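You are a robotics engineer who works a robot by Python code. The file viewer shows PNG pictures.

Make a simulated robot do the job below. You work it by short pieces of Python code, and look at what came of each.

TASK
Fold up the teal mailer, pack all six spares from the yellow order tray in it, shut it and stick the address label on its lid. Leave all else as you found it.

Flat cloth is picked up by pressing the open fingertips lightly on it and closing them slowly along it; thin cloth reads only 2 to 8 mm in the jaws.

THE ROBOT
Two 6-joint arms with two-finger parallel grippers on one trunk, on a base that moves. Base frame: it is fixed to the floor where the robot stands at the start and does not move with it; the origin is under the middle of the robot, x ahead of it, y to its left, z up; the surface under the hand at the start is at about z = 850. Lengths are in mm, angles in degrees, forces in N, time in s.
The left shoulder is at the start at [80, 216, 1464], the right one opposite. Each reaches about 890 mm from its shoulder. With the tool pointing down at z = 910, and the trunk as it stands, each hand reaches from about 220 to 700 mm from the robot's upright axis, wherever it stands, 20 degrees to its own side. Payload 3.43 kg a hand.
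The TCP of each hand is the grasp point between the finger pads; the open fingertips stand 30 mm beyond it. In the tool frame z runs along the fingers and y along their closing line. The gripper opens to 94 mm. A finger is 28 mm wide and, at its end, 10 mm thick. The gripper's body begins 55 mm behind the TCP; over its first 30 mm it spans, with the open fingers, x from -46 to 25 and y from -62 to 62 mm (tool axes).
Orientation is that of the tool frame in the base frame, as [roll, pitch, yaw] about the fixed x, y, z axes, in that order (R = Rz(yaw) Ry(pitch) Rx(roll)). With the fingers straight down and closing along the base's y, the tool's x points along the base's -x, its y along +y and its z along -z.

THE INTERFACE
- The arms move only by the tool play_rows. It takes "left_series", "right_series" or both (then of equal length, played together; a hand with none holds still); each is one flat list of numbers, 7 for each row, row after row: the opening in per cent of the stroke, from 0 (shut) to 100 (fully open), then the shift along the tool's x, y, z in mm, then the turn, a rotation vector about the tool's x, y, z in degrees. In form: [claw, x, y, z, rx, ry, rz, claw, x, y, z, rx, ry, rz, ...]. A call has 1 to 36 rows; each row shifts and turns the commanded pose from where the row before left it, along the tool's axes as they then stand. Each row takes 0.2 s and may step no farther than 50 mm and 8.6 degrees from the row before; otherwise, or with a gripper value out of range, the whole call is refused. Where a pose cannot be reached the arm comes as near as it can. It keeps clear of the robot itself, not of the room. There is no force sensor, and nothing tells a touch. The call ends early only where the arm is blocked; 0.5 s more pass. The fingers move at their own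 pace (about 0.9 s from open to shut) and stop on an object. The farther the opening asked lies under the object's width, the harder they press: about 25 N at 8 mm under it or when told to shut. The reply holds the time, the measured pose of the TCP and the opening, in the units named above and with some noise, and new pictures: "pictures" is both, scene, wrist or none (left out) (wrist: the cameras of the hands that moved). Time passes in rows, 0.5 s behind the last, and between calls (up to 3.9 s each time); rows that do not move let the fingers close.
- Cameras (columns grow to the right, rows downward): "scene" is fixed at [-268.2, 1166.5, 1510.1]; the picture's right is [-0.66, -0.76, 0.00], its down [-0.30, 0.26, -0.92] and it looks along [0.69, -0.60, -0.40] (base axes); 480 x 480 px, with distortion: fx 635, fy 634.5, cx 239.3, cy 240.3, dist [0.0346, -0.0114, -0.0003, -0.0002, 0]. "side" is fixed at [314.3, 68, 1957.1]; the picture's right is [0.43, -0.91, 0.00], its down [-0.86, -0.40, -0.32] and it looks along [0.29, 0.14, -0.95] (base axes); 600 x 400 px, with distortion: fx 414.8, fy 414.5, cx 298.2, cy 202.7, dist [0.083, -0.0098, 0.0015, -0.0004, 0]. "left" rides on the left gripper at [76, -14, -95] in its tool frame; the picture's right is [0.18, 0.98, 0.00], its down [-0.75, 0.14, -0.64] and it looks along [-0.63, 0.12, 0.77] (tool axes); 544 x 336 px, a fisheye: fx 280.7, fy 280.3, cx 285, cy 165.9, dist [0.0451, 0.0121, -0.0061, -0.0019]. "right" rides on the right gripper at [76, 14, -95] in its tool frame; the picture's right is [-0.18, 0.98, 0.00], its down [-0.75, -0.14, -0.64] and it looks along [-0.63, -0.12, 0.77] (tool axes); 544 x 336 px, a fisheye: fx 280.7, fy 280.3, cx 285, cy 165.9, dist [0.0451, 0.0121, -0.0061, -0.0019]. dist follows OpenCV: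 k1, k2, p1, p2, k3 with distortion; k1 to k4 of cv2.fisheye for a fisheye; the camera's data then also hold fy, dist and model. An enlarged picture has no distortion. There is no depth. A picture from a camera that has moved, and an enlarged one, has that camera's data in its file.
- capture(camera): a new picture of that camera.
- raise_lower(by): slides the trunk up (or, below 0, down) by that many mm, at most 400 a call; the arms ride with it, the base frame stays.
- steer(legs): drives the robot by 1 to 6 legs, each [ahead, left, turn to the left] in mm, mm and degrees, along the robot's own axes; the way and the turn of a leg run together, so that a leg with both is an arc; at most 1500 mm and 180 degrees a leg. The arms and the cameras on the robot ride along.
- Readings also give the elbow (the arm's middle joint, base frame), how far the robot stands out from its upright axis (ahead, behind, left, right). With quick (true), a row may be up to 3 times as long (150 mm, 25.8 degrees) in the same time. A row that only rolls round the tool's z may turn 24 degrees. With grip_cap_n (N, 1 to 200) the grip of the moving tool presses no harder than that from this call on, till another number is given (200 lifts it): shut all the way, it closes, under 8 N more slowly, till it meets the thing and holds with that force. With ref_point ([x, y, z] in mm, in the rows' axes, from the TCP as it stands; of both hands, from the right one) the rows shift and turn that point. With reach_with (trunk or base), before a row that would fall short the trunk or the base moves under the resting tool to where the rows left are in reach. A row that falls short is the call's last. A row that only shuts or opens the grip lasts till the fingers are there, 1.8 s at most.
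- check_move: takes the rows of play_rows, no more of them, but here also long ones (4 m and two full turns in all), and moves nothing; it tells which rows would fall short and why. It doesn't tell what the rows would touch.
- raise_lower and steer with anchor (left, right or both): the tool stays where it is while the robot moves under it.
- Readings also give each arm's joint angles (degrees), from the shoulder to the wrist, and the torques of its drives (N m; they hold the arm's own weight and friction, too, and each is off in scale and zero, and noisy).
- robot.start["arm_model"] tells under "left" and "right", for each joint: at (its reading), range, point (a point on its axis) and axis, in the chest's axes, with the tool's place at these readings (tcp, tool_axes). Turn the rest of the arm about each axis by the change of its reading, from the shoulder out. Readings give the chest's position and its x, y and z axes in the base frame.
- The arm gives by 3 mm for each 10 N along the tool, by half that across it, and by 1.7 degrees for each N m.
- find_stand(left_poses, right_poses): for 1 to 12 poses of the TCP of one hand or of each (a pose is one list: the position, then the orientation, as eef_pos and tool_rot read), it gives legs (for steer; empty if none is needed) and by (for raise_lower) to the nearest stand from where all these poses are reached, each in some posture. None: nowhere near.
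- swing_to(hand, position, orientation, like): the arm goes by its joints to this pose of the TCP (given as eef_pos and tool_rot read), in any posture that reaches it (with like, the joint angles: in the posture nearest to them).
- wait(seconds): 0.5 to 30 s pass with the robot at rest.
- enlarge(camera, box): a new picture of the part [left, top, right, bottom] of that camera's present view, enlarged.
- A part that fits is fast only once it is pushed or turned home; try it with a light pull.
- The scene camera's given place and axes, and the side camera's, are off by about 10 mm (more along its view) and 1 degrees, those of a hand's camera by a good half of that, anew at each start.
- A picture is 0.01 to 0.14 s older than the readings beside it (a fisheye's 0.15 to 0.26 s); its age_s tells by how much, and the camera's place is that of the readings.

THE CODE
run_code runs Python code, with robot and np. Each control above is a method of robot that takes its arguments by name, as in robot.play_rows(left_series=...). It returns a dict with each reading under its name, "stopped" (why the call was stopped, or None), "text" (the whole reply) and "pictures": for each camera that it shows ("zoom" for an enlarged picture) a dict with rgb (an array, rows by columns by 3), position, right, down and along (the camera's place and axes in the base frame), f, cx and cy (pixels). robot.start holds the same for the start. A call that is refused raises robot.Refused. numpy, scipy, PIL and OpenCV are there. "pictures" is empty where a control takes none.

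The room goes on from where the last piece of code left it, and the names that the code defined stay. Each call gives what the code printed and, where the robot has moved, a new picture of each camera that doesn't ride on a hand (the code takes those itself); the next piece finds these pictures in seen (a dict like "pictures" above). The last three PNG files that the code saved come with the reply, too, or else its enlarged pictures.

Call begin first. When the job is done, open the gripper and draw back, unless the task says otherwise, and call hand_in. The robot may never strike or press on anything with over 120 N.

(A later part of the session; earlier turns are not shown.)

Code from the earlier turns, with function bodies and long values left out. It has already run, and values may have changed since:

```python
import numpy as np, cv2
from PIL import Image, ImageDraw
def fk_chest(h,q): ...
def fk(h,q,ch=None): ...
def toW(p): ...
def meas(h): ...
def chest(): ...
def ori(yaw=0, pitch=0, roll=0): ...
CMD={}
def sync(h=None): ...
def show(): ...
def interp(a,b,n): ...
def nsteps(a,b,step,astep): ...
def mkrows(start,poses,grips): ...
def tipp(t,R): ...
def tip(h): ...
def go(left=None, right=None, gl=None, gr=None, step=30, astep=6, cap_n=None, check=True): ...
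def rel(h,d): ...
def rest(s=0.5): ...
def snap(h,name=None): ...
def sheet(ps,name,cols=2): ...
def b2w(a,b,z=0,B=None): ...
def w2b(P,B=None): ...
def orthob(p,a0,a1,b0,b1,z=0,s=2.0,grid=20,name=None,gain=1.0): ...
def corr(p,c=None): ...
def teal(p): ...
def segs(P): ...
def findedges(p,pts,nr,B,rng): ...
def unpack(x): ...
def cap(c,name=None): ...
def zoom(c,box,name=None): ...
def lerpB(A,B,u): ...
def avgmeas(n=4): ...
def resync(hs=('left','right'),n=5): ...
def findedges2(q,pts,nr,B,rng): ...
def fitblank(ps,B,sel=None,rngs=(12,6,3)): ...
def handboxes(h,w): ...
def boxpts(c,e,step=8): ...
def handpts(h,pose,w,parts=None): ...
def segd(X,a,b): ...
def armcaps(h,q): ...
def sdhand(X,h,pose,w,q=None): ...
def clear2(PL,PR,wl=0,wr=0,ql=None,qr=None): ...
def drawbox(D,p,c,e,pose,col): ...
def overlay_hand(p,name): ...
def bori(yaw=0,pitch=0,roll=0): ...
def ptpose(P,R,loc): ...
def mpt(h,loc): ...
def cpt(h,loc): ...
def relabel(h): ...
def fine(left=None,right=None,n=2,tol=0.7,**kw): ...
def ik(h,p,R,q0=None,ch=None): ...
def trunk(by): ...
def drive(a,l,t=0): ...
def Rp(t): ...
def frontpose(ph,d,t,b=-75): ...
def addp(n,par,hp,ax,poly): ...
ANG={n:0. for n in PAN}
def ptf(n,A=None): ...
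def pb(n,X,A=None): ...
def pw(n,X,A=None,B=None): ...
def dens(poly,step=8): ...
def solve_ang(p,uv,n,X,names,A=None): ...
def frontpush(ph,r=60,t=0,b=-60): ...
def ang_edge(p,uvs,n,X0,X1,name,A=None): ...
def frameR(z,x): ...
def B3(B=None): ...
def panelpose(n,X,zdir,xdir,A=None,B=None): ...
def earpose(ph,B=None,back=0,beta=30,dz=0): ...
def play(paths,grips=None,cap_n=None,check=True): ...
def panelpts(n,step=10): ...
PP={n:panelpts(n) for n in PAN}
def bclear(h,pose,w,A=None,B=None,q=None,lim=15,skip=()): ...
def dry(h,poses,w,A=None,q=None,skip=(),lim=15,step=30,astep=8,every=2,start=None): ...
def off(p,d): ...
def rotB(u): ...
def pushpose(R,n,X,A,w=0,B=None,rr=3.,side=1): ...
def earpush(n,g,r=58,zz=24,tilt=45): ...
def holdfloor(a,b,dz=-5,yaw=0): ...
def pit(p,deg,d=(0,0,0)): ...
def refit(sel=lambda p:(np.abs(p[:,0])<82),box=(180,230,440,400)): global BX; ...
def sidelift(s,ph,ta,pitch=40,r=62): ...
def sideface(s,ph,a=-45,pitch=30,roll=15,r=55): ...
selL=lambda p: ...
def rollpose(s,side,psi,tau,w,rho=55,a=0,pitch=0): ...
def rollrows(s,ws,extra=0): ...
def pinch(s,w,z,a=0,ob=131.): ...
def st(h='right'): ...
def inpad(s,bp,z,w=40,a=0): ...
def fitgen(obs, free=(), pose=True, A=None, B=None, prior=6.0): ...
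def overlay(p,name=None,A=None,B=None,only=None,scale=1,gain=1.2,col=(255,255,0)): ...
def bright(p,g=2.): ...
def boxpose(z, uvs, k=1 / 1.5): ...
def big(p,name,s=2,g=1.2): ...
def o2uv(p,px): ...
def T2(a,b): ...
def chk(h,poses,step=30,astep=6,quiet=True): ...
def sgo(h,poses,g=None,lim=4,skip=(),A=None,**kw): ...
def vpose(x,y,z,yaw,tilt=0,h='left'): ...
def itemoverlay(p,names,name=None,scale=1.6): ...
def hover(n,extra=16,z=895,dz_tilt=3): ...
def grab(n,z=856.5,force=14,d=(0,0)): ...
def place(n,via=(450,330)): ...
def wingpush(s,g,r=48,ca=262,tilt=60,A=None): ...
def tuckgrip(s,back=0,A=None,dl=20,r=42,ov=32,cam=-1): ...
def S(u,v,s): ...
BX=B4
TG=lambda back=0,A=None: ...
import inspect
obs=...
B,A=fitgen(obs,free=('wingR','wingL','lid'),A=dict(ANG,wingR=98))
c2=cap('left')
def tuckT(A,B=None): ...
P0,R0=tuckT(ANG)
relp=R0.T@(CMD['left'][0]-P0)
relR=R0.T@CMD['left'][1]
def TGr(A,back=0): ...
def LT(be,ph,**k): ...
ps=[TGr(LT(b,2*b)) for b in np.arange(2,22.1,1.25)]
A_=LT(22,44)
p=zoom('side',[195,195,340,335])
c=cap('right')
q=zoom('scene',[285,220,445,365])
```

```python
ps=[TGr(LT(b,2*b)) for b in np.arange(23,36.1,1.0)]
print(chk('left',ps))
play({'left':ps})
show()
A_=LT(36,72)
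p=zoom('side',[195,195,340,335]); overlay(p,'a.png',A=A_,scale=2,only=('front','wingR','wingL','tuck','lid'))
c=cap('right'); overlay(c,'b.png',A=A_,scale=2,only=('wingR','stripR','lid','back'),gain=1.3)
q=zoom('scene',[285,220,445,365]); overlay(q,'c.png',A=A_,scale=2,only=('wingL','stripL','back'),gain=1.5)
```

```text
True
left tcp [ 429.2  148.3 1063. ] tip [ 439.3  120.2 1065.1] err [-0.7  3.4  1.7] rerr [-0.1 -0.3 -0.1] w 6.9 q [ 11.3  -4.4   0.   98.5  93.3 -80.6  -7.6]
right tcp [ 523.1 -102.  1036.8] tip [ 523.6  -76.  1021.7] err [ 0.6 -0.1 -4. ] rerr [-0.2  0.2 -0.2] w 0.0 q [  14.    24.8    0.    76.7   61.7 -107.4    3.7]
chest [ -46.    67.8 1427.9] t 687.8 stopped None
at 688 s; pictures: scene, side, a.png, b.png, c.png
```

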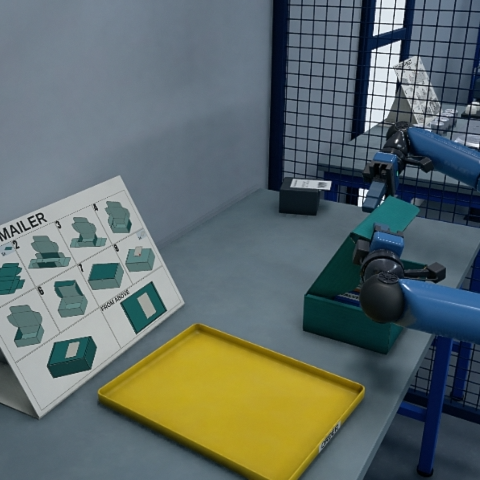

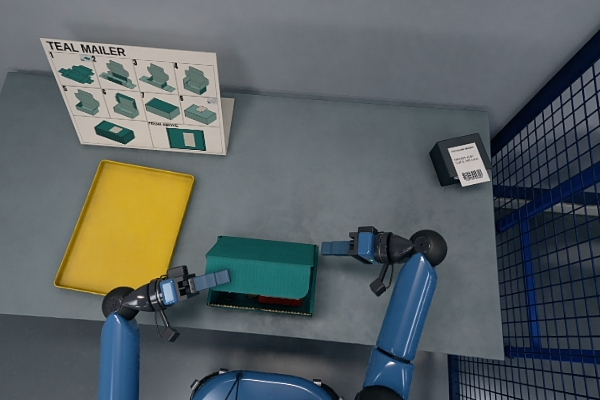

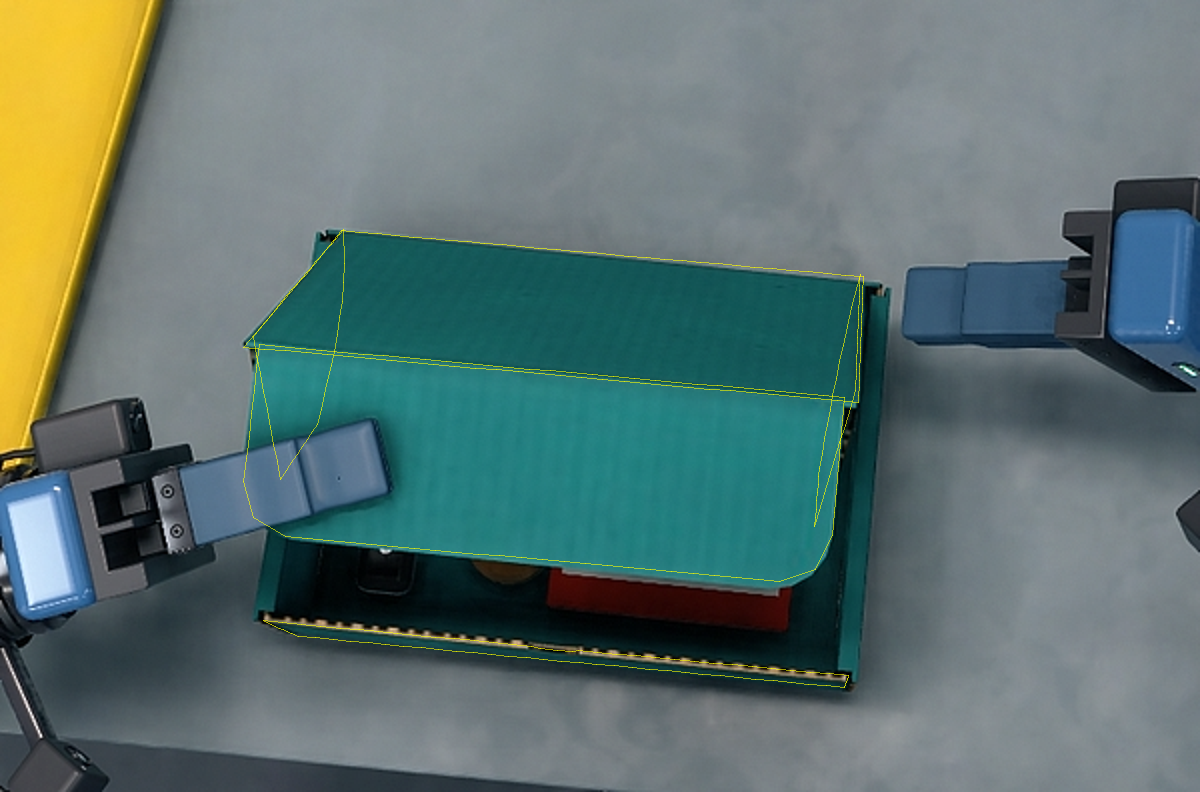

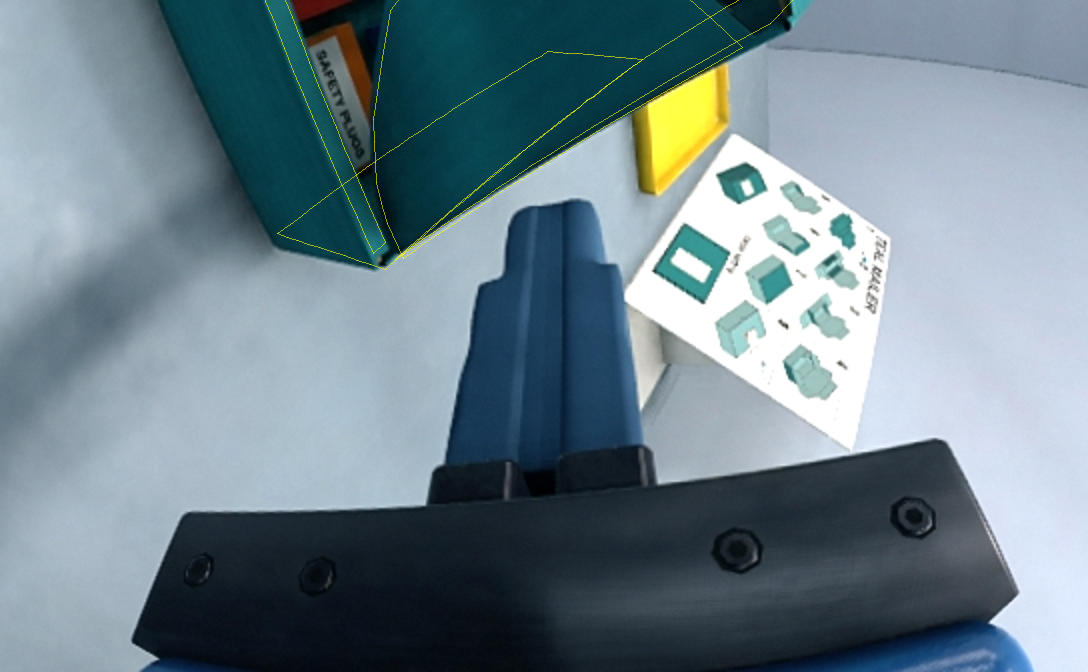

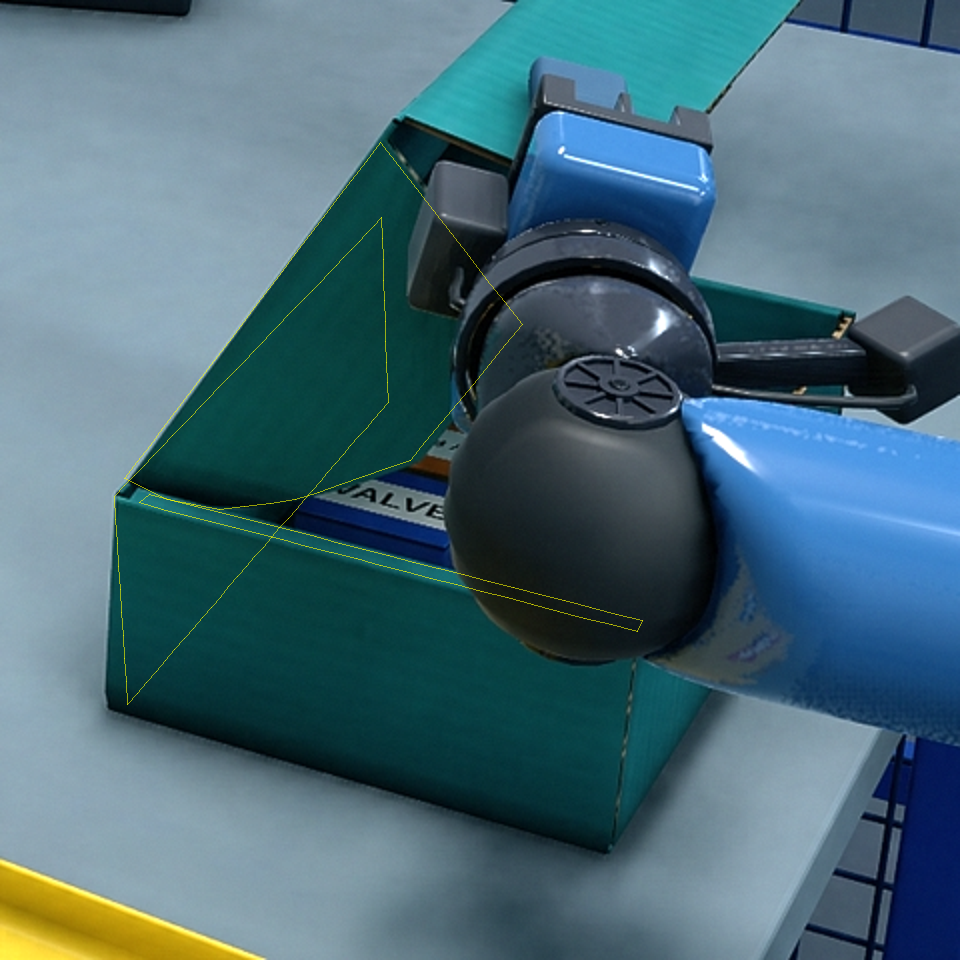

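```python
def ab(n,X,A): return np.round(pb(n,np.array(X,float),A)[[0,2]],1)
print('front top inner',ab('front',[-161.3,0,0],ANG),'outer',ab('front',[-161.3,0,-3],ANG))
for bk in (83.5,90):
  for be,ph in [(35,62),(50,65),(54,85),(58,100),(62,104),(66,104),(70,103),(74,102),(80,98),(90,90),(96.5,90)]:
    A_=LT(be-(bk-83.5),ph,back=bk); print(bk,be,ph,'crease',ab('tuck',[326,0,-3],A_),'r45',ab('tuck',[371,0,-3],A_),'tip',ab('tuck',[396.7,0,-3],A_))
def strad(A,r=45,b=15,p=20,w=58,cam=1,side=0,rr=3.):
    R=B3(BX)@frameR([np.sin(np.radians(p)),-np.tan(np.radians(side)),-np.cos(np.radians(p))],[0,cam,0])
    Rp_,t=ptf('tuck',A); N=B3(BX)@Rp_@np.array([0,0,1.]); nl=R.T@N
    s=-np.sign((B3(BX).T@R[:,1])[0])
    loc=np.array([(14-rr)*np.tanh(nl[0]/.15),s*(w/2+5)+(5-rr)*np.tanh(nl[1]/.15),30-rr])+rr*nl
    return ptpose(pw('tuck',np.array([326+r,b,-3.]),A),R,loc)
for cam in (1,-1):
  q=None
  for be,ph in [(35,62),(50,65),(54,85),(58,100),(66,104),(74,102),(78,100)]:
    A_=LT(be,ph,back=85); P=strad(A_,cam=cam); q,e=ik('left',*P,q)
    print(cam,be,ph,np.round(P[0]),np.round(q),round(e,1),bclear('left',P,58,A_,None,q,12))
print(robot.start['arm_model']['left'])
```

```text
front top inner [-82.   75.8] outer [-85.   75.8]
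83.5 35 62 crease [ 13.4 221.4] r45 [-31.6 221. ] tip [-57.3 220.8]
83.5 50 65 crease [-22.1 195.8] r45 [-64.8 181.6] tip [-89.2 173.4]
83.5 54 85 crease [-30.8 187.3] r45 [-64.  156.9] tip [-82.9 139.5]
83.5 58 100 crease [-38.6 178.1] r45 [-60.1 138.5] tip [-72.4 115.9]
83.5 62 104 crease [-45.6 168.6] r45 [-61.4 126.4] tip [-70.4 102.3]
83.5 66 104 crease [-51.9 158.7] r45 [-64.6 115.5] tip [-71.9  90.9]
83.5 70 103 crease [-57.4 148.4] r45 [-67.9 104.7] tip [-73.9  79.7]
83.5 74 102 crease [-62.2 137.8] r45 [-70.4  93.6] tip [-75.1  68.3]
83.5 80 98 crease [-68.  121.4] r45 [-74.7  76.9] tip [-78.5  51.5]
83.5 90 90 crease [-73.8  93. ] r45 [-78.9  48.3] tip [-81.8  22.7]
83.5 96.5 90 crease [-74.9  74. ] r45 [-74.9  29. ] tip [-74.9   3.3]
90 35 62 crease [  4.8 221.9] r45 [-40.2 221.5] tip [-65.9 221.3]
90 50 65 crease [-30.7 196.3] r45 [-73.4 182.1] tip [-97.8 173.9]
90 54 85 crease [-39.4 187.8] r45 [-72.6 157.4] tip [-91.5 140. ]
90 58 100 crease [-47.2 178.6] r45 [-68.7 139. ] tip [-81.  116.4]
90 62 104 crease [-54.2 169. ] r45 [-70.  126.9] tip [-79.  102.8]
90 66 104 crease [-60.5 159.2] r45 [-73.2 116. ] tip [-80.5  91.4]
90 70 103 crease [-66.  148.9] r45 [-76.5 105.2] tip [-82.5  80.2]
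90 74 102 crease [-70.8 138.3] r45 [-79.   94.1] tip [-83.7  68.8]
90 80 98 crease [-76.6 121.9] r45 [-83.3  77.4] tip [-87.1  51.9]
90 90 90 crease [-82.4  93.5] r45 [-87.5  48.8] tip [-90.4  23.2]
90 96.5 90 crease [-83.5  74.5] r45 [-83.5  29.5] tip [-83.5   3.8]
1 35 62 [ 451.   77. 1112.] [ -30.   18.    0.  118.  -12. -115.  -66.] 11.5 {'tuck': 1.3}
1 50 65 [ 416.   77. 1070.] [ -33.   12.    0.  120.  -12. -114.  -63.] 0.0 {'tuck': 0.0}
1 54 85 [ 415.   77. 1044.] [ -33.    9.    0.  118.  -12. -110.  -62.] 0.0 {'lid': 6.3, 'tuck': 1.6}
1 58 100 [ 419.   77. 1025.] [ -33.    8.    0.  115.  -11. -106.  -61.] 0.0 {'lid': 3.9, 'tuck': 2.2}
1 66 104 [ 414.   77. 1002.] [ -33.    6.    0.  113.  -11. -102.  -60.] 0.0 {'lid': -0.2, 'tuck': 2.1}
1 74 102 [409.  77. 979.] [-33.   4.   0. 111. -11. -98. -59.] 0.0 {'front': 7.7, 'lid': -4.5, 'tuck': 1.9}
1 78 100 [407.  77. 968.] [-34.   3.   0. 110. -11. -97. -58.] 0.0 {'front': -2.5, 'lid': -3.3, 'tuck': 1.8}
-1 35 62 [ 451.   77. 1112.] [ -30.   18.    0.  118.  -12. -115.  114.] 11.5 {'tuck': 1.3}
-1 50 65 [ 416.   77. 1070.] [ -33.   12.    0.  120.  -12. -114.  117.] 0.0 {'tuck': 0.0}
-1 54 85 [ 415.   77. 1044.] [ -33.    9.    0.  118.  -12. -110.  118.] 0.0 {'lid': 6.3, 'tuck': 1.6}
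-1 58 100 [ 419.   77. 1025.] [ -33.    8.    0.  115.  -11. -106.  119.] 0.0 {'lid': 3.9, 'tuck': 2.2}
-1 66 104 [ 414.   77. 1002.] [ -33.    6.    0.  113.  -11. -102.  120.] 0.0 {'lid': -0.2, 'tuck': 2.1}
-1 74 102 [409.  77. 979.] [-33.   4.   0. 111. -11. -98. 121.] 0.0 {'front': 7.7, 'lid': -4.5, 'tuck': 1.9}
-1 78 100 [407.  77. 968.] [-34.   3.   0. 110. -11. -97. 122.] 0.0 {'front': -2.5, 'lid': -3.3, 'tuck': 1.8}
{'at': [8.32, 25.71, 0.0, 86.8, 0.0, -112.51, -8.32], 'range': [[-107.0, 107.0], [-66.0, 124.0], [0.0, 0.0], [2.0, 147.0], [-164.0, 164.0], [-115.0, 115.0], [-172.0, 172.0]], 'point': [[79.6, 215.6, 102.1], [79.6, 215.6, 0.2], [126.3, 222.5, -97.7], [268.3, 243.2, -310.2], [375.2, 258.9, -305.5], [572.6, 287.7, -222.7], [572.6, 287.7, -292.7]], 'axis': [[-0.0003, 0.0, 1.0], [0.1447, -0.9895, 0.0], [0.0, 0.0, 0.0], [0.1447, -0.9895, 0.0], [-0.914, -0.1337, -0.3831], [0.1448, -0.9895, 0.0], [-0.0003, 0.0, 1.0]], 'slides': [False, False, False, False, False, False, False], 'tcp': [572.6, 287.7, -427.7], 'tool_axes': [[-1.0, 0.0, -0.0003], [0.0, 1.0, 0.0], [0.0003, 0.0, -1.0]]}
at 688 s; pictures: none, as the robot has not moved
```

```python
AB=LT(30,60,back=85)
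def backstop(side,fore,spin,w,b=5,z=52,gap=1.0,A=AB):
    zd=np.array([np.tan(np.radians(fore)),np.tan(np.radians(side)),-1.]); 
    R=B3(BX)@frameR(zd,[np.cos(np.radians(spin)),np.sin(np.radians(spin)),0])
    lo,hi=60,220
    for i in range(12):
        a=(lo+hi)/2; P=tipp(b2w(a,b,z),R)
        d=sdhand(pw('back',PP['back'],A),'right',P,w,None).min()-1.5
        if d<gap: lo=a
        else: hi=a
    return P,a
res=[]
pushes=[strad(LT(be,ph,back=85),cam=1,side=25) for be,ph in [(35,62),(58,100),(74,102)]]
q=None
for P in pushes: q,e=ik('left',*P,q); print(np.round(q),e)
for side in (20,35,50):
  for fore in (0,-8):
    for spin in (-135,-90,-45,0,45):
      for w in (0,60):
        P,a=backstop(side,fore,spin,w); q,e=ik('right',*P)
        if e>1: continue
        c=bclear('right',P,w,AB,None,q,15,skip=('back',))
        if min(list(c.values())+[15])<2: continue
        print(side,fore,spin,w,round(a),np.round(q),c,[clear2(pp,P,58,w)[0] for pp in pushes])
```

```text
[ -18.   14.    0.  122.   19. -108.  -66.] 3.6852324067193895e-13
[-20.   2.   0. 120.  17. -94. -69.] 6.782690873117349e-13
[-20.  -2.   0. 115.  17. -86. -71.] 1.879641998364407e-13
at 688 s; pictures: none, as the robot has not moved
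```

```python
for side in (20,35,50,62):
  for fore in (0,):
    for spin in (-135,-90,-45,0,45):
      for w in (0,60):
        P,a=backstop(side,fore,spin,w); q,e=ik('right',*P)
        c=bclear('right',P,w,AB,None,q,15,skip=('back',))
        print(side,fore,spin,w,round(a),round(e),np.round(q),c)
```

```text
20 0 -135 0 110 0 [-15.  36.   0.  55.  19. -86. -30.] {'lid': -14.9, 'tuck': -1.9, 'wingR': -2.7}
20 0 -135 60 130 0 [-14.  40.   0.  47.  20. -83. -31.] {'lid': -17.4, 'tuck': 9.3, 'wingR': -0.3}
20 0 -90 0 108 0 [-15.  35.   0.  56.  19. -87. -76.] {'lid': -9.3, 'tuck': -3.0, 'wingR': 5.3}
20 0 -90 60 63 0 [-16.  26.   0.  71.  19. -92. -73.] {'lid': -15.8, 'tuck': -14.2, 'wingR': -16.0}
20 0 -45 0 110 0 [ -15.   36.    0.   55.   19.  -86. -123.] {'lid': -8.7, 'tuck': -1.9}
20 0 -45 60 134 0 [ -14.   42.    0.   45.   20.  -82. -125.] {'lid': 0.2, 'tuck': 10.1}
20 0 0 0 108 44 [-12.  60.   0.   2.  28. -67. 172.] {'lid': 0.6}
20 0 0 60 108 44 [-12.  60.   0.   2.  28. -67. 172.] {'lid': 0.7}
20 0 45 0 110 0 [-15.  36.   0.  55.  19. -86. 150.] {'lid': -4.9, 'tuck': -1.9}
20 0 45 60 130 0 [-14.  40.   0.  47.  20. -83. 149.] {'lid': -0.1, 'tuck': 9.3}
35 0 -135 0 110 0 [ -9.  34.   0.  53.  35. -83. -34.] {'lid': -8.0, 'tuck': -2.8, 'wingR': -18.5}
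35 0 -135 60 129 0 [ -9.  39.   0.  44.  35. -80. -36.] {'lid': -15.6, 'tuck': 3.9, 'wingR': -14.2}
35 0 -90 0 108 0 [ -9.  34.   0.  54.  35. -83. -84.] {'lid': -10.5, 'tuck': -3.4, 'wingR': -2.8}
35 0 -90 60 63 0 [-10.  24.   0.  69.  35. -88. -80.] {'lid': -20.3, 'tuck': -11.9, 'wingR': -13.1}
35 0 -45 0 114 0 [  -9.   35.    0.   52.   35.  -83. -136.] {'lid': -9.0, 'tuck': -1.8, 'wingR': -1.0}
35 0 -45 60 133 0 [  -9.   40.    0.   42.   35.  -79. -138.] {'lid': 0.9, 'tuck': 5.8, 'wingR': 7.3}
35 0 0 0 108 31 [ -8.  43.   0.  33.  40. -79. 172.] {'lid': -4.7, 'tuck': 9.9, 'wingR': 8.8}
35 0 0 60 108 31 [ -8.  43.   0.  33.  40. -79. 172.] {'lid': -4.7, 'tuck': 9.9, 'wingR': 8.8}
35 0 45 0 110 0 [ -9.  34.   0.  53.  35. -83. 146.] {'lid': -7.1, 'tuck': -2.8, 'wingR': -2.1}
35 0 45 60 129 0 [ -9.  39.   0.  44.  35. -80. 144.] {'lid': 0.1, 'tuck': 3.9, 'wingR': 5.3}
50 0 -135 0 114 0 [ -4.  37.   0.  41.  51. -79. -40.] {'lid': -9.2, 'beR': 5.9, 'wingR': -14.7, 'sideR': 2.1, 'stripR': 2.3, 'innerR': 2.3}
50 0 -135 60 126 0 [ -4.  41.   0.  33.  52. -77. -43.] {'lid': -6.2, 'beR': 2.3, 'wingR': -14.2, 'sideR': 1.8, 'stripR': 1.7, 'innerR': 2.3}
50 0 -90 0 128 0 [  -4.   42.    0.   31.   52.  -77. -101.] {'lid': -9.3, 'beR': 1.6, 'wingR': 3.8, 'sideR': 4.9, 'stripR': 8.9, 'innerR': 10.9}
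50 0 -90 60 138 0 [  -4.   48.    0.   18.   53.  -73. -106.] {'lid': -3.4, 'beR': 10.4, 'wingR': 10.5}
50 0 -45 0 144 3 [  -4.   51.    0.   12.   54.  -70. -166.] {'lid': 1.4}
50 0 -45 60 144 3 [  -4.   51.    0.   12.   54.  -70. -166.] {'lid': 1.4}
50 0 0 0 118 11 [ -4.  55.   0.   2.  56. -69. 155.] {'lid': -3.4, 'beR': 10.0, 'wingR': 0.2, 'sideR': 10.9, 'stripR': 11.6, 'innerR': 11.6}
50 0 0 60 118 11 [ -4.  55.   0.   2.  56. -69. 155.] {'lid': -3.4, 'beR': 10.0, 'wingR': 0.2, 'sideR': 10.9, 'stripR': 11.6, 'innerR': 11.6}
50 0 45 0 114 0 [ -4.  37.   0.  41.  51. -79. 140.] {'lid': -6.5, 'wingR': 4.4, 'stripR': 14.5, 'innerR': 14.5}
50 0 45 60 126 0 [ -4.  41.   0.  33.  52. -77. 137.] {'lid': 1.1}
62 0 -135 0 113 1 [ -2.  47.   0.  12.  66. -75. -52.] {'lid': -3.6, 'beR': -3.7, 'wingR': -9.1, 'sideR': -8.6, 'stripR': -8.5, 'innerR': -8.0}
62 0 -135 60 120 5 [ -2.  47.   0.  12.  66. -75. -52.] {'lid': -1.7, 'beR': -6.1, 'wingR': -10.2, 'sideR': -8.3, 'stripR': -8.6, 'innerR': -8.0}
62 0 -90 0 155 25 [  -2.   49.    0.   12.   65.  -71. -115.] {'lid': 1.0, 'wingR': 12.1, 'table': 12.3}
62 0 -90 60 155 25 [  -2.   49.    0.   12.   65.  -71. -115.] {'lid': 1.0, 'wingR': 12.1, 'table': 12.3}
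62 0 -45 0 139 20 [  -2.   42.    0.   25.   62.  -75. -172.] {'lid': 1.4, 'beR': 1.8, 'wingR': 3.6, 'sideR': 5.9, 'stripR': 9.9, 'innerR': 10.6}
62 0 -45 60 139 20 [  -2.   42.    0.   25.   62.  -75. -172.] {'lid': 1.4, 'beR': 1.8, 'wingR': 3.6, 'sideR': 5.9, 'stripR': 9.9, 'innerR': 10.6}
62 0 0 0 138 16 [ -2.  48.   0.  12.  65. -73. 154.] {'lid': 0.6, 'beR': 12.9, 'wingR': 4.9, 'sideR': 12.5, 'stripR': 13.0, 'innerR': 13.0}
62 0 0 60 138 16 [ -2.  48.   0.  12.  65. -73. 154.] {'lid': 0.6, 'beR': 12.9, 'wingR': 4.9, 'sideR': 12.5, 'stripR': 13.0, 'innerR': 13.0}
62 0 45 0 130 11 [ -2.  48.   0.  12.  65. -74. 129.] {'lid': -0.1, 'beR': 6.4, 'wingR': 4.7, 'sideR': 10.1, 'stripR': 12.8, 'innerR': 12.8}
62 0 45 60 130 11 [ -2.  48.   0.  12.  65. -74. 129.] {'lid': -0.1, 'beR': 6.4, 'wingR': 4.7, 'sideR': 10.1, 'stripR': 12.8, 'innerR': 12.8}
at 688 s; pictures: none, as the robot has not moved
```

```python
for side,spin,w,b in [(50,45,60,5),(45,45,60,5),(45,45,60,-15),(42,50,70,0),(40,-45,60,-15),(30,-45,60,-15),(45,60,80,0)]:
    P,a=backstop(side,0,spin,w,b=b,z=52); q,e=ik('right',*P)
    X=pb('back',PP['back'],AB); d=sdhand(pw('back',PP['back'],AB),'right',P,w,None); 
    print(side,spin,w,b,round(a),round(e),np.round(q),'contact',np.round(X[d.argmin()]),bclear('right',P,w,AB,None,q,20,skip=('back',)),[clear2(pp,P,58,w)[0] for pp in pushes], clear2(TGr(LT(45,88)),P,7,w)[0])
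```

```text
50 45 60 5 126 0 [ -4.  41.   0.  33.  52. -77. 137.] contact [91. 20. 74.] {'lid': 1.1, 'wingR': 15.0} [117.2, 86.3, 91.5] 139.6
45 45 60 5 127 0 [ -6.  40.   0.  39.  46. -78. 140.] contact [91. 20. 74.] {'lid': 0.3, 'tuck': 18.3, 'wingR': 14.6} [110.1, 82.8, 89.0] 134.4
45 45 60 -15 127 0 [ -4.  39.   0.  39.  46. -80. 139.] contact [91.  0. 74.] {'lid': 0.3, 'wingR': 13.4} [118.9, 89.9, 95.7] 148.3
42 50 70 0 81 0 [ -7.  28.   0.  61.  42. -85. 142.] contact [ 91. -70.  74.] {'lid': -14.4, 'tuck': 9.5, 'wingR': -9.0} [80.4, 46.3, 45.9] 106.3
40 -45 60 -15 132 0 [  -5.   40.    0.   41.   41.  -80. -145.] contact [ 91. -70.  74.] {'lid': -0.8, 'beR': 17.8, 'wingR': 6.8, 'stripR': 19.0, 'innerR': 19.0} [118.1, 110.2, 113.9] 167.9
30 -45 60 -15 134 0 [  -9.   40.    0.   45.   30.  -82. -135.] contact [ 91. -55.  74.] {'lid': 1.5, 'tuck': 12.0, 'wingR': 14.0} [96.9, 99.4, 107.9] 157.2
45 60 80 0 140 0 [ -5.  45.   0.  29.  47. -75. 120.] contact [91.  5. 74.] {'lid': 0.5} [117.1, 96.7, 97.3] 150.5
at 688 s; pictures: none, as the robot has not moved
```

```python
ps=[TGr(LT(b,ph)) for b,ph in zip(np.linspace(37,46,9),np.linspace(74,86,9))]
print(chk('left',ps))
play({'left':ps})
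ANG.update(lid=44.5,tuck=86,back=85)
BS,a=backstop(45,0,45,60,b=-15,z=52,gap=1.0)
P1=off(CMD['right'],[30,-40,20]); 
P2=off(BS,[25,-130,70]); P3=off(BS,[25,0,0])
for P in (P1,P2,P3): print(ik('right',*P))
sgo('right',[P1,P2,P3],g=64,lim=6,astep=8)
show()
p=zoom('side',[195,180,370,335]); overlay(p,'a.png',scale=2,only=('front','wingR','wingL','tuck','lid'))
q=zoom('scene',[265,205,445,365]); overlay(q,'c.png',scale=2,only=('wingL','stripL','back'),gain=1.5)
```

```text
True
(array([  17.5,   32.5,    0. ,   67.9,   61.7, -110. ,    0.7]), 1.6570050889184296e-12)
(array([  9. ,  43.9,   0. ,  43.4,  44.4, -95.1, 135.9]), 2.920223044990879e-13)
(array([ -3.7,  52.7,   0. ,  12.5,  48.4, -70.6, 128.5]), 1.4379815847100825)
left tcp [ 415.2  148.1 1029.1] tip [ 423.5  119.9 1035. ] err [1.1 3.2 1.6] rerr [ 0.  -0.2 -0.1] w 6.9 q [ 11.4  -3.5   0.   86.4 102.2 -85.8 -42.1]
right tcp [615.8  24.9 927.7] tip [615.7  46.1 906.4] err [-0.4 -1.   1.5] rerr [-0.1  0.  -0.1] w 60.2 q [ -3.7  53.9   0.   10.2  48.5 -70.  127.8]
chest [ -45.3   65.1 1426.3] t 695.9 stopped None
at 696 s; pictures: scene, side, a.png, c.png
```

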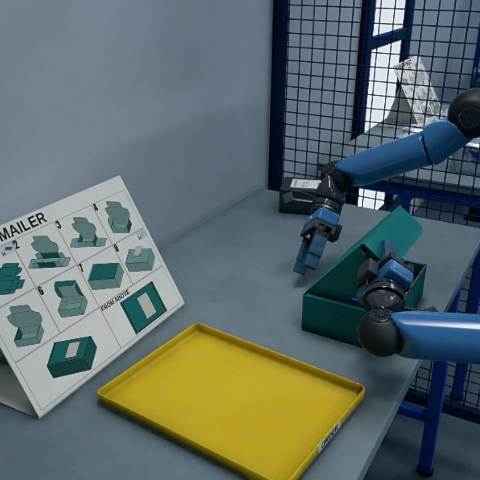

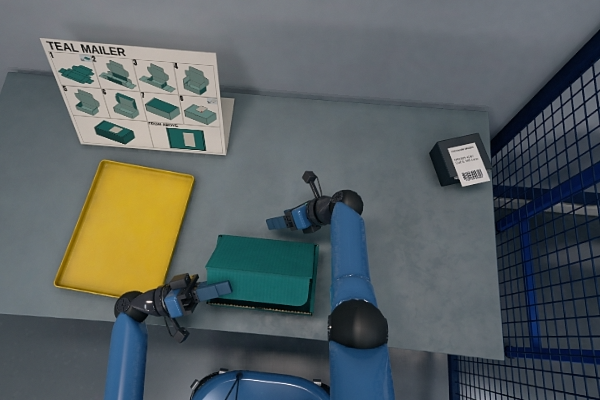

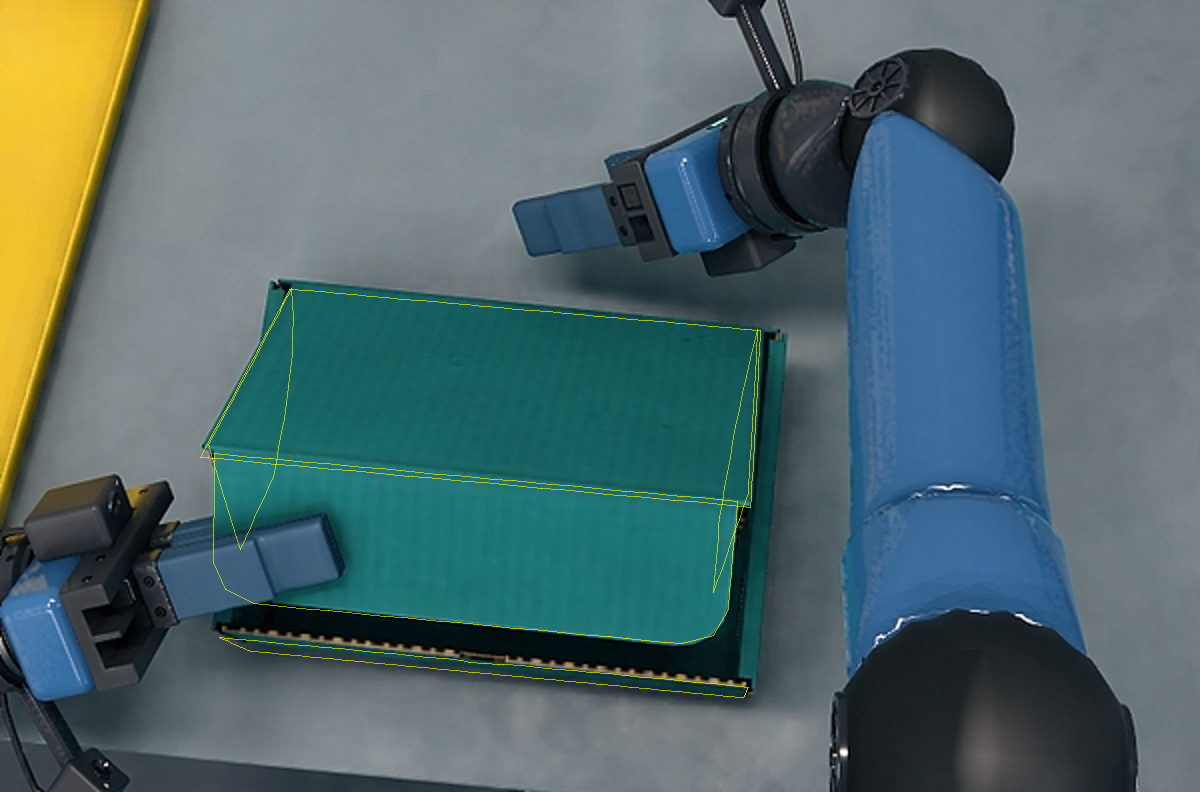

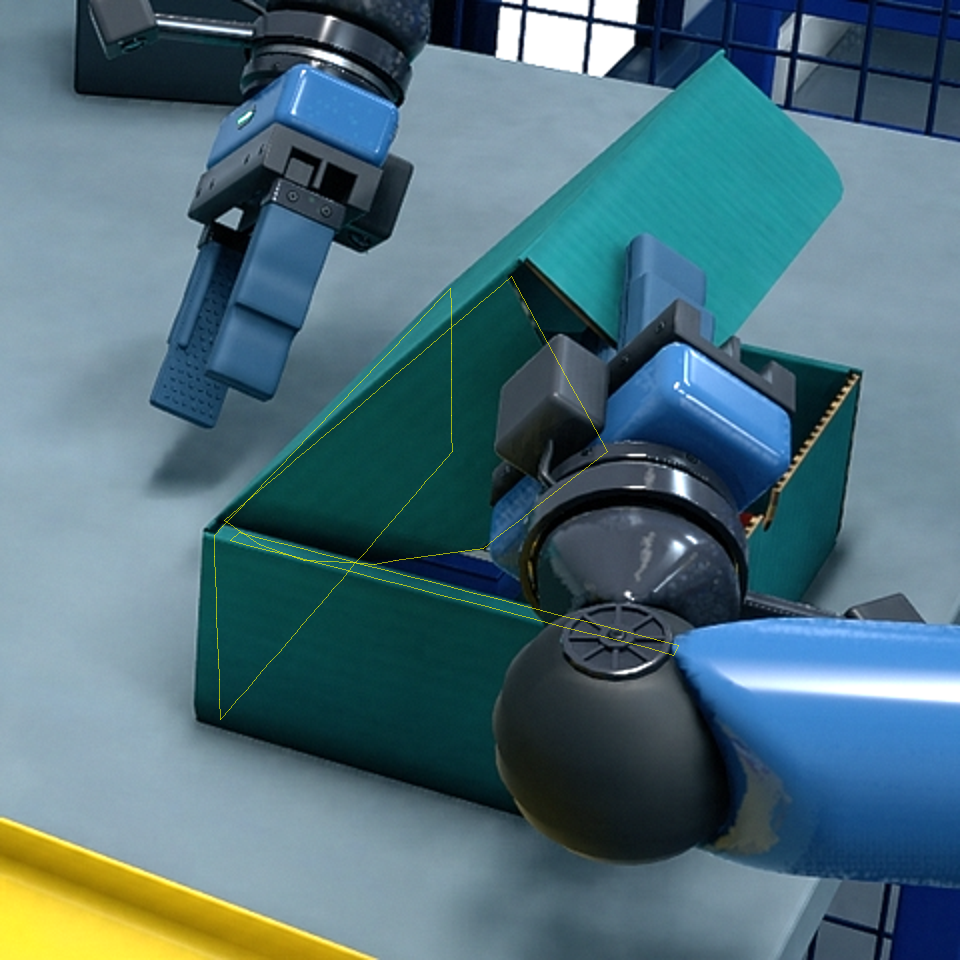

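```python
q=zoom('scene',[295,270,375,330]); Image.fromarray(np.clip(q['rgb']*2.0,0,255).astype(np.uint8)).resize((q['rgb'].shape[1]*2,q['rgb'].shape[0]*2),Image.BICUBIC).save('a.png')
p2=zoom('side',[285,230,335,320]); Image.fromarray(np.clip(p2['rgb']*2.2,0,255).astype(np.uint8)).resize((p2['rgb'].shape[1]*2,p2['rgb'].shape[0]*2),Image.BICUBIC).save('b.png')
c=cap('left'); overlay(c,'c.png',scale=2,only=('wingR','wingL','stripR','stripL','front','tuck'),gain=1.6)
```

```text
at 696 s; pictures: a.png, b.png, c.png
```

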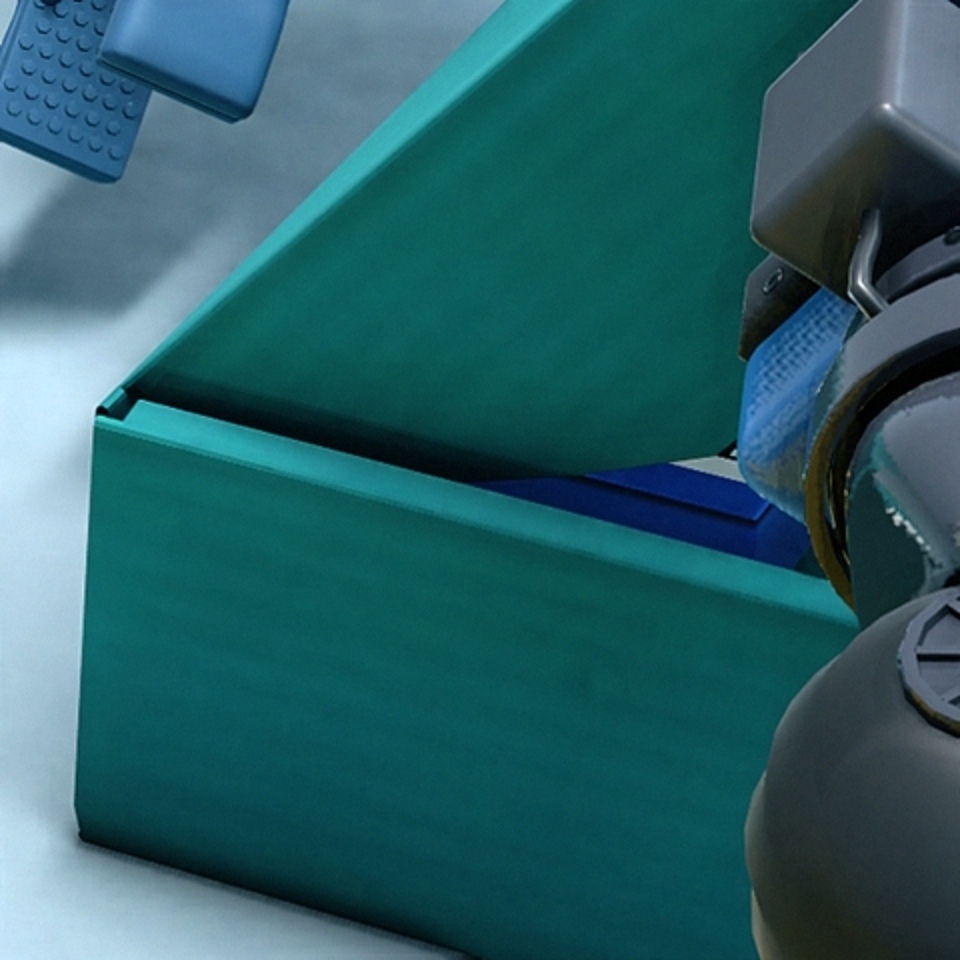

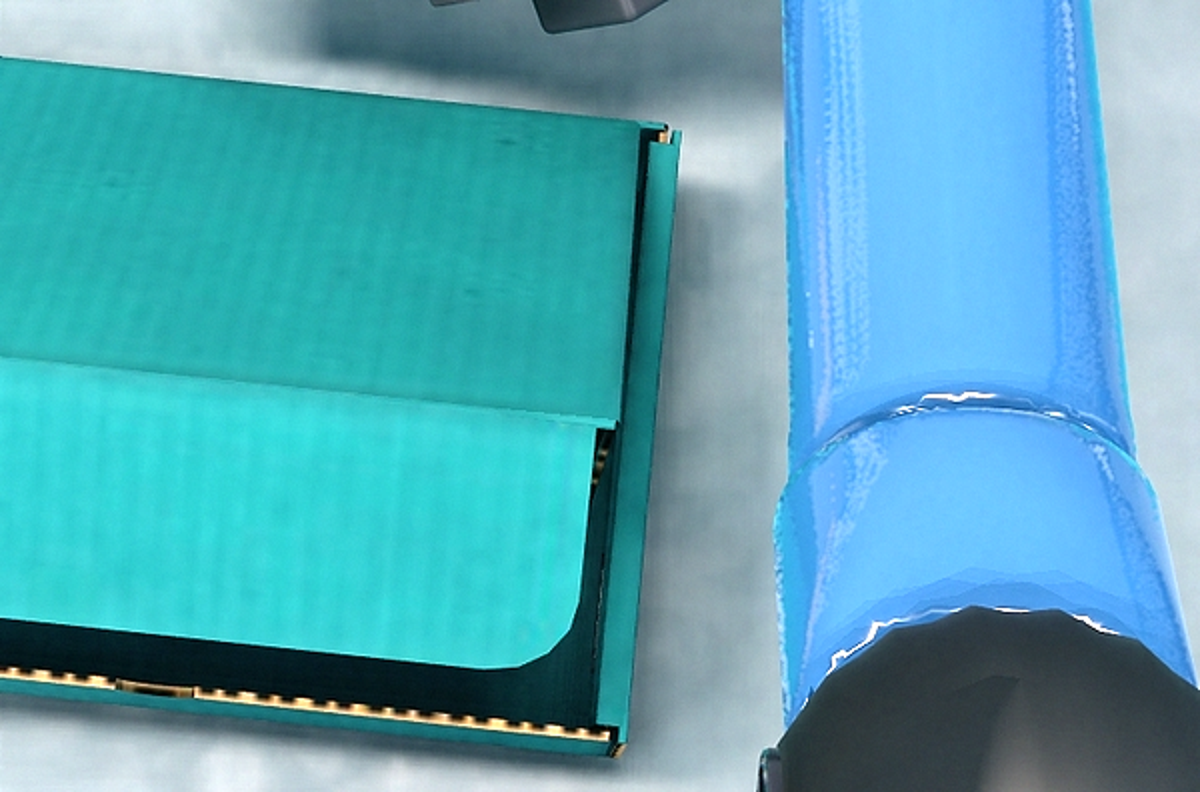

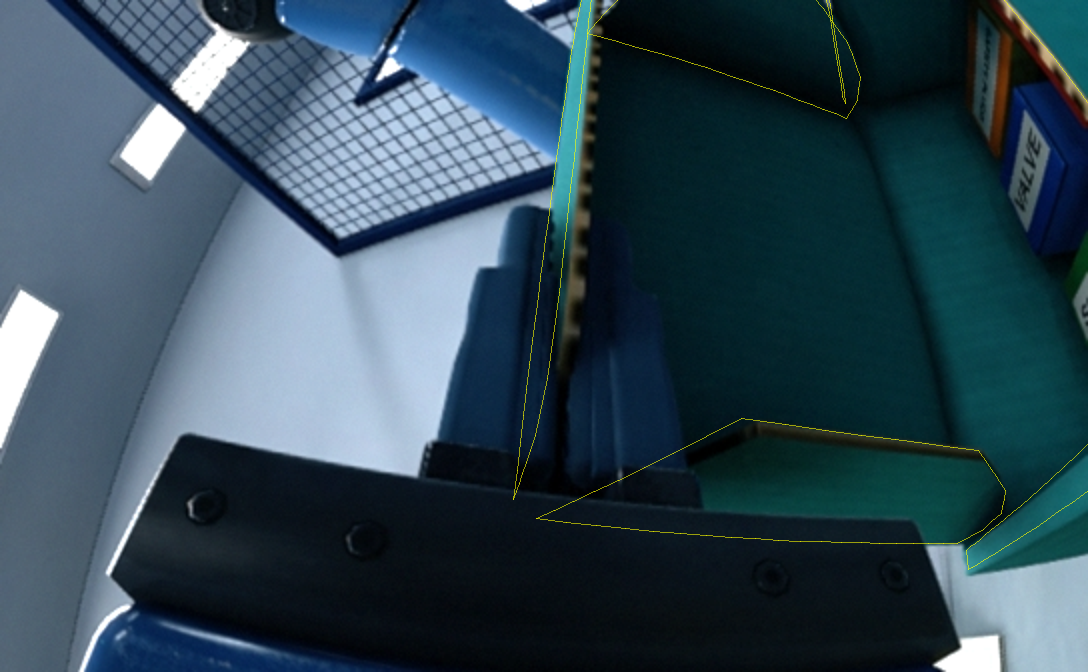

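```python
ps=[TGr(LT(b,ph,back=83.5)) for b,ph in zip(np.linspace(45,36,9),np.linspace(83,62,9))]
play({'left':ps})
go(gl=28)
sgo('left',[rel('left',[0,0,-85])],lim=-50,step=12)
show()
ANG.update(lid=32,tuck=60)
p=zoom('side',[195,195,340,335]); overlay(p,'a.png',scale=2,only=('front','wingR','wingL','tuck','lid'))
q=zoom('scene',[285,190,445,365]); overlay(q,'c.png',scale=2,only=('wingL','stripL','back','tuck','lid'),gain=1.5)
```

```text
left tcp [423.8 148.7 986.8] tip [433.5 120.3 987.9] err [-5.   3.8  2.5] rerr [-1.  -2.2 -1.2] w 32.2 q [ 11.7  -3.    0.   84.4  93.3 -82.5 -12.1]
right tcp [618.3  23.4 927.9] tip [618.8  44.5 906.5] err [ 2.1 -2.5  1.7] rerr [-0.4 -0.5 -0.8] w 58.5 q [ -3.6  54.1   0.   10.   48.5 -69.1 127.8]
chest [ -45.7   66.1 1426.8] t 701.5 stopped None
at 702 s; pictures: scene, side, a.png, c.png
```

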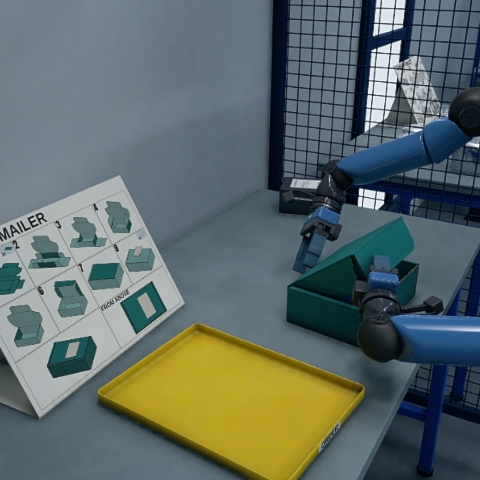

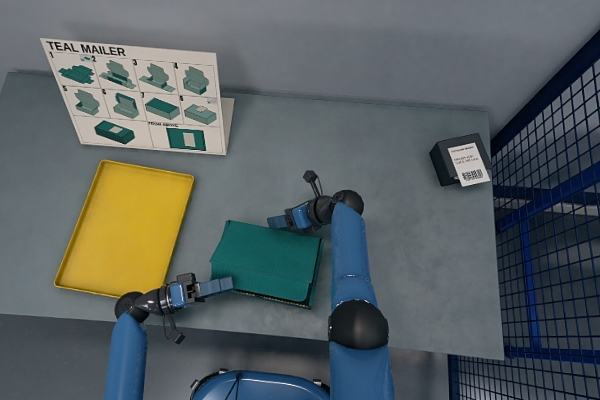

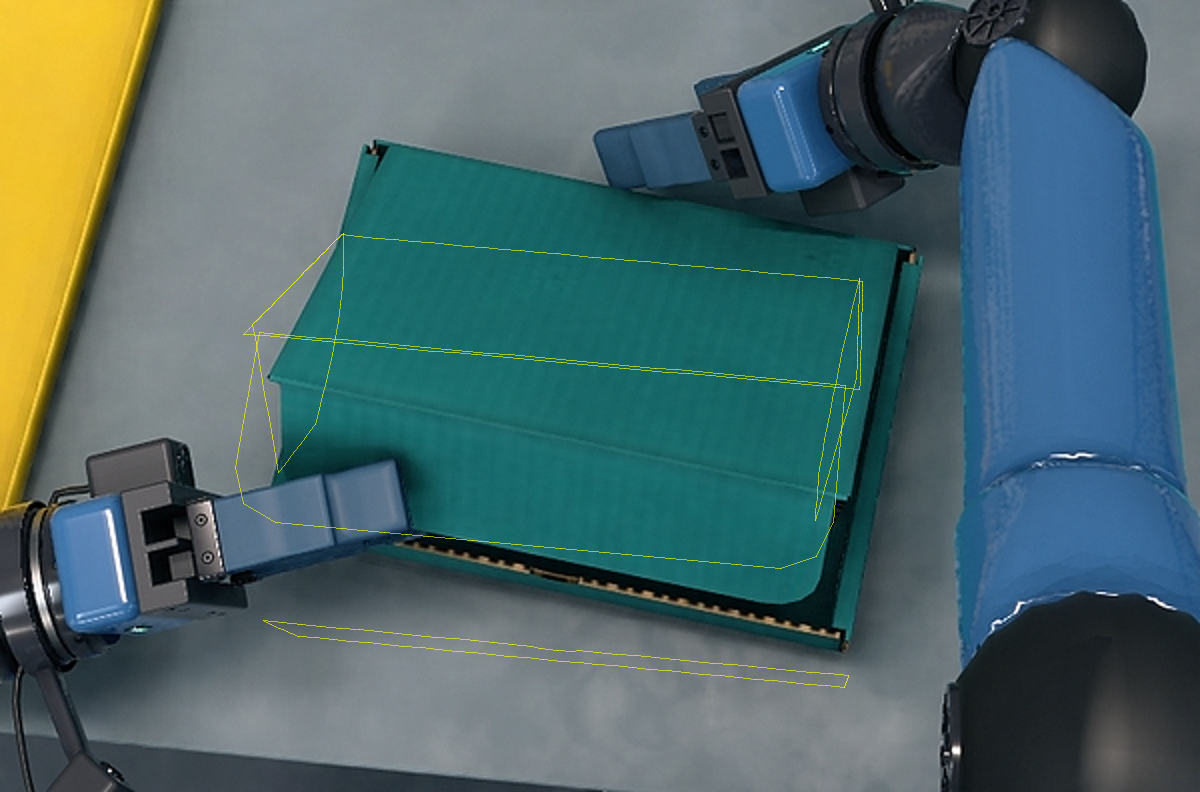

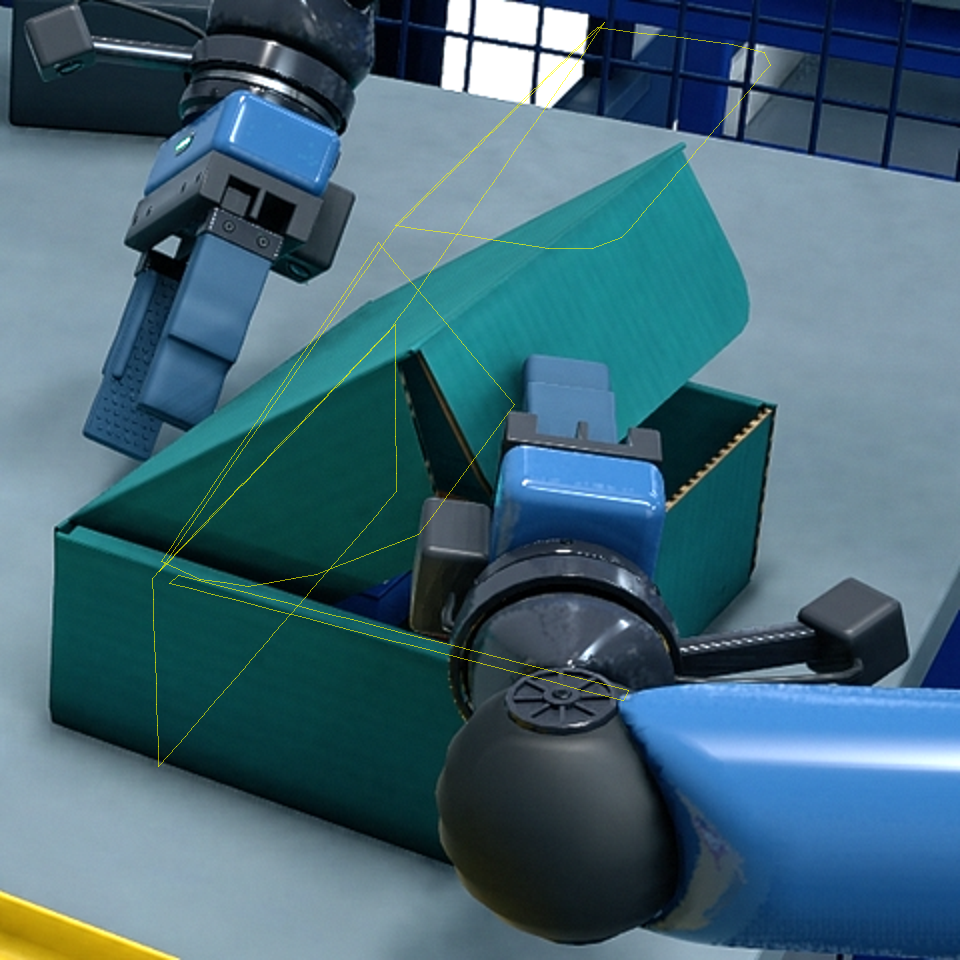

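```python
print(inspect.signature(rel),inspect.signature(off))
c=cap('left'); Image.fromarray(np.clip(c['rgb']*1.6,0,255).astype(np.uint8)).resize((1088,672),Image.BICUBIC).save('a.png')
go(left=off(CMD['left'],[0,0,20]),step=5)
show()
c=cap('left'); Image.fromarray(np.clip(c['rgb']*1.6,0,255).astype(np.uint8)).resize((1088,672),Image.BICUBIC).save('b.png')
p=zoom('side',[195,195,340,335]); Image.fromarray(np.clip(p['rgb']*1.4,0,255).astype(np.uint8)).resize((1200,792),Image.BICUBIC).save('c.png')
```

```text
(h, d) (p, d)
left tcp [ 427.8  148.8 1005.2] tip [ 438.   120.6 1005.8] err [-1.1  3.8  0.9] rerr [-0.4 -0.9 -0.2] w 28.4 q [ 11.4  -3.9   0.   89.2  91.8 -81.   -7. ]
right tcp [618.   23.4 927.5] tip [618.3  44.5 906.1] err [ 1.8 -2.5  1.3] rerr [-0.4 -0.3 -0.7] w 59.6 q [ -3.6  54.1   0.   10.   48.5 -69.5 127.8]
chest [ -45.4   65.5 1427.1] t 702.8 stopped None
at 703 s; pictures: scene, side, a.png, b.png, c.png
```

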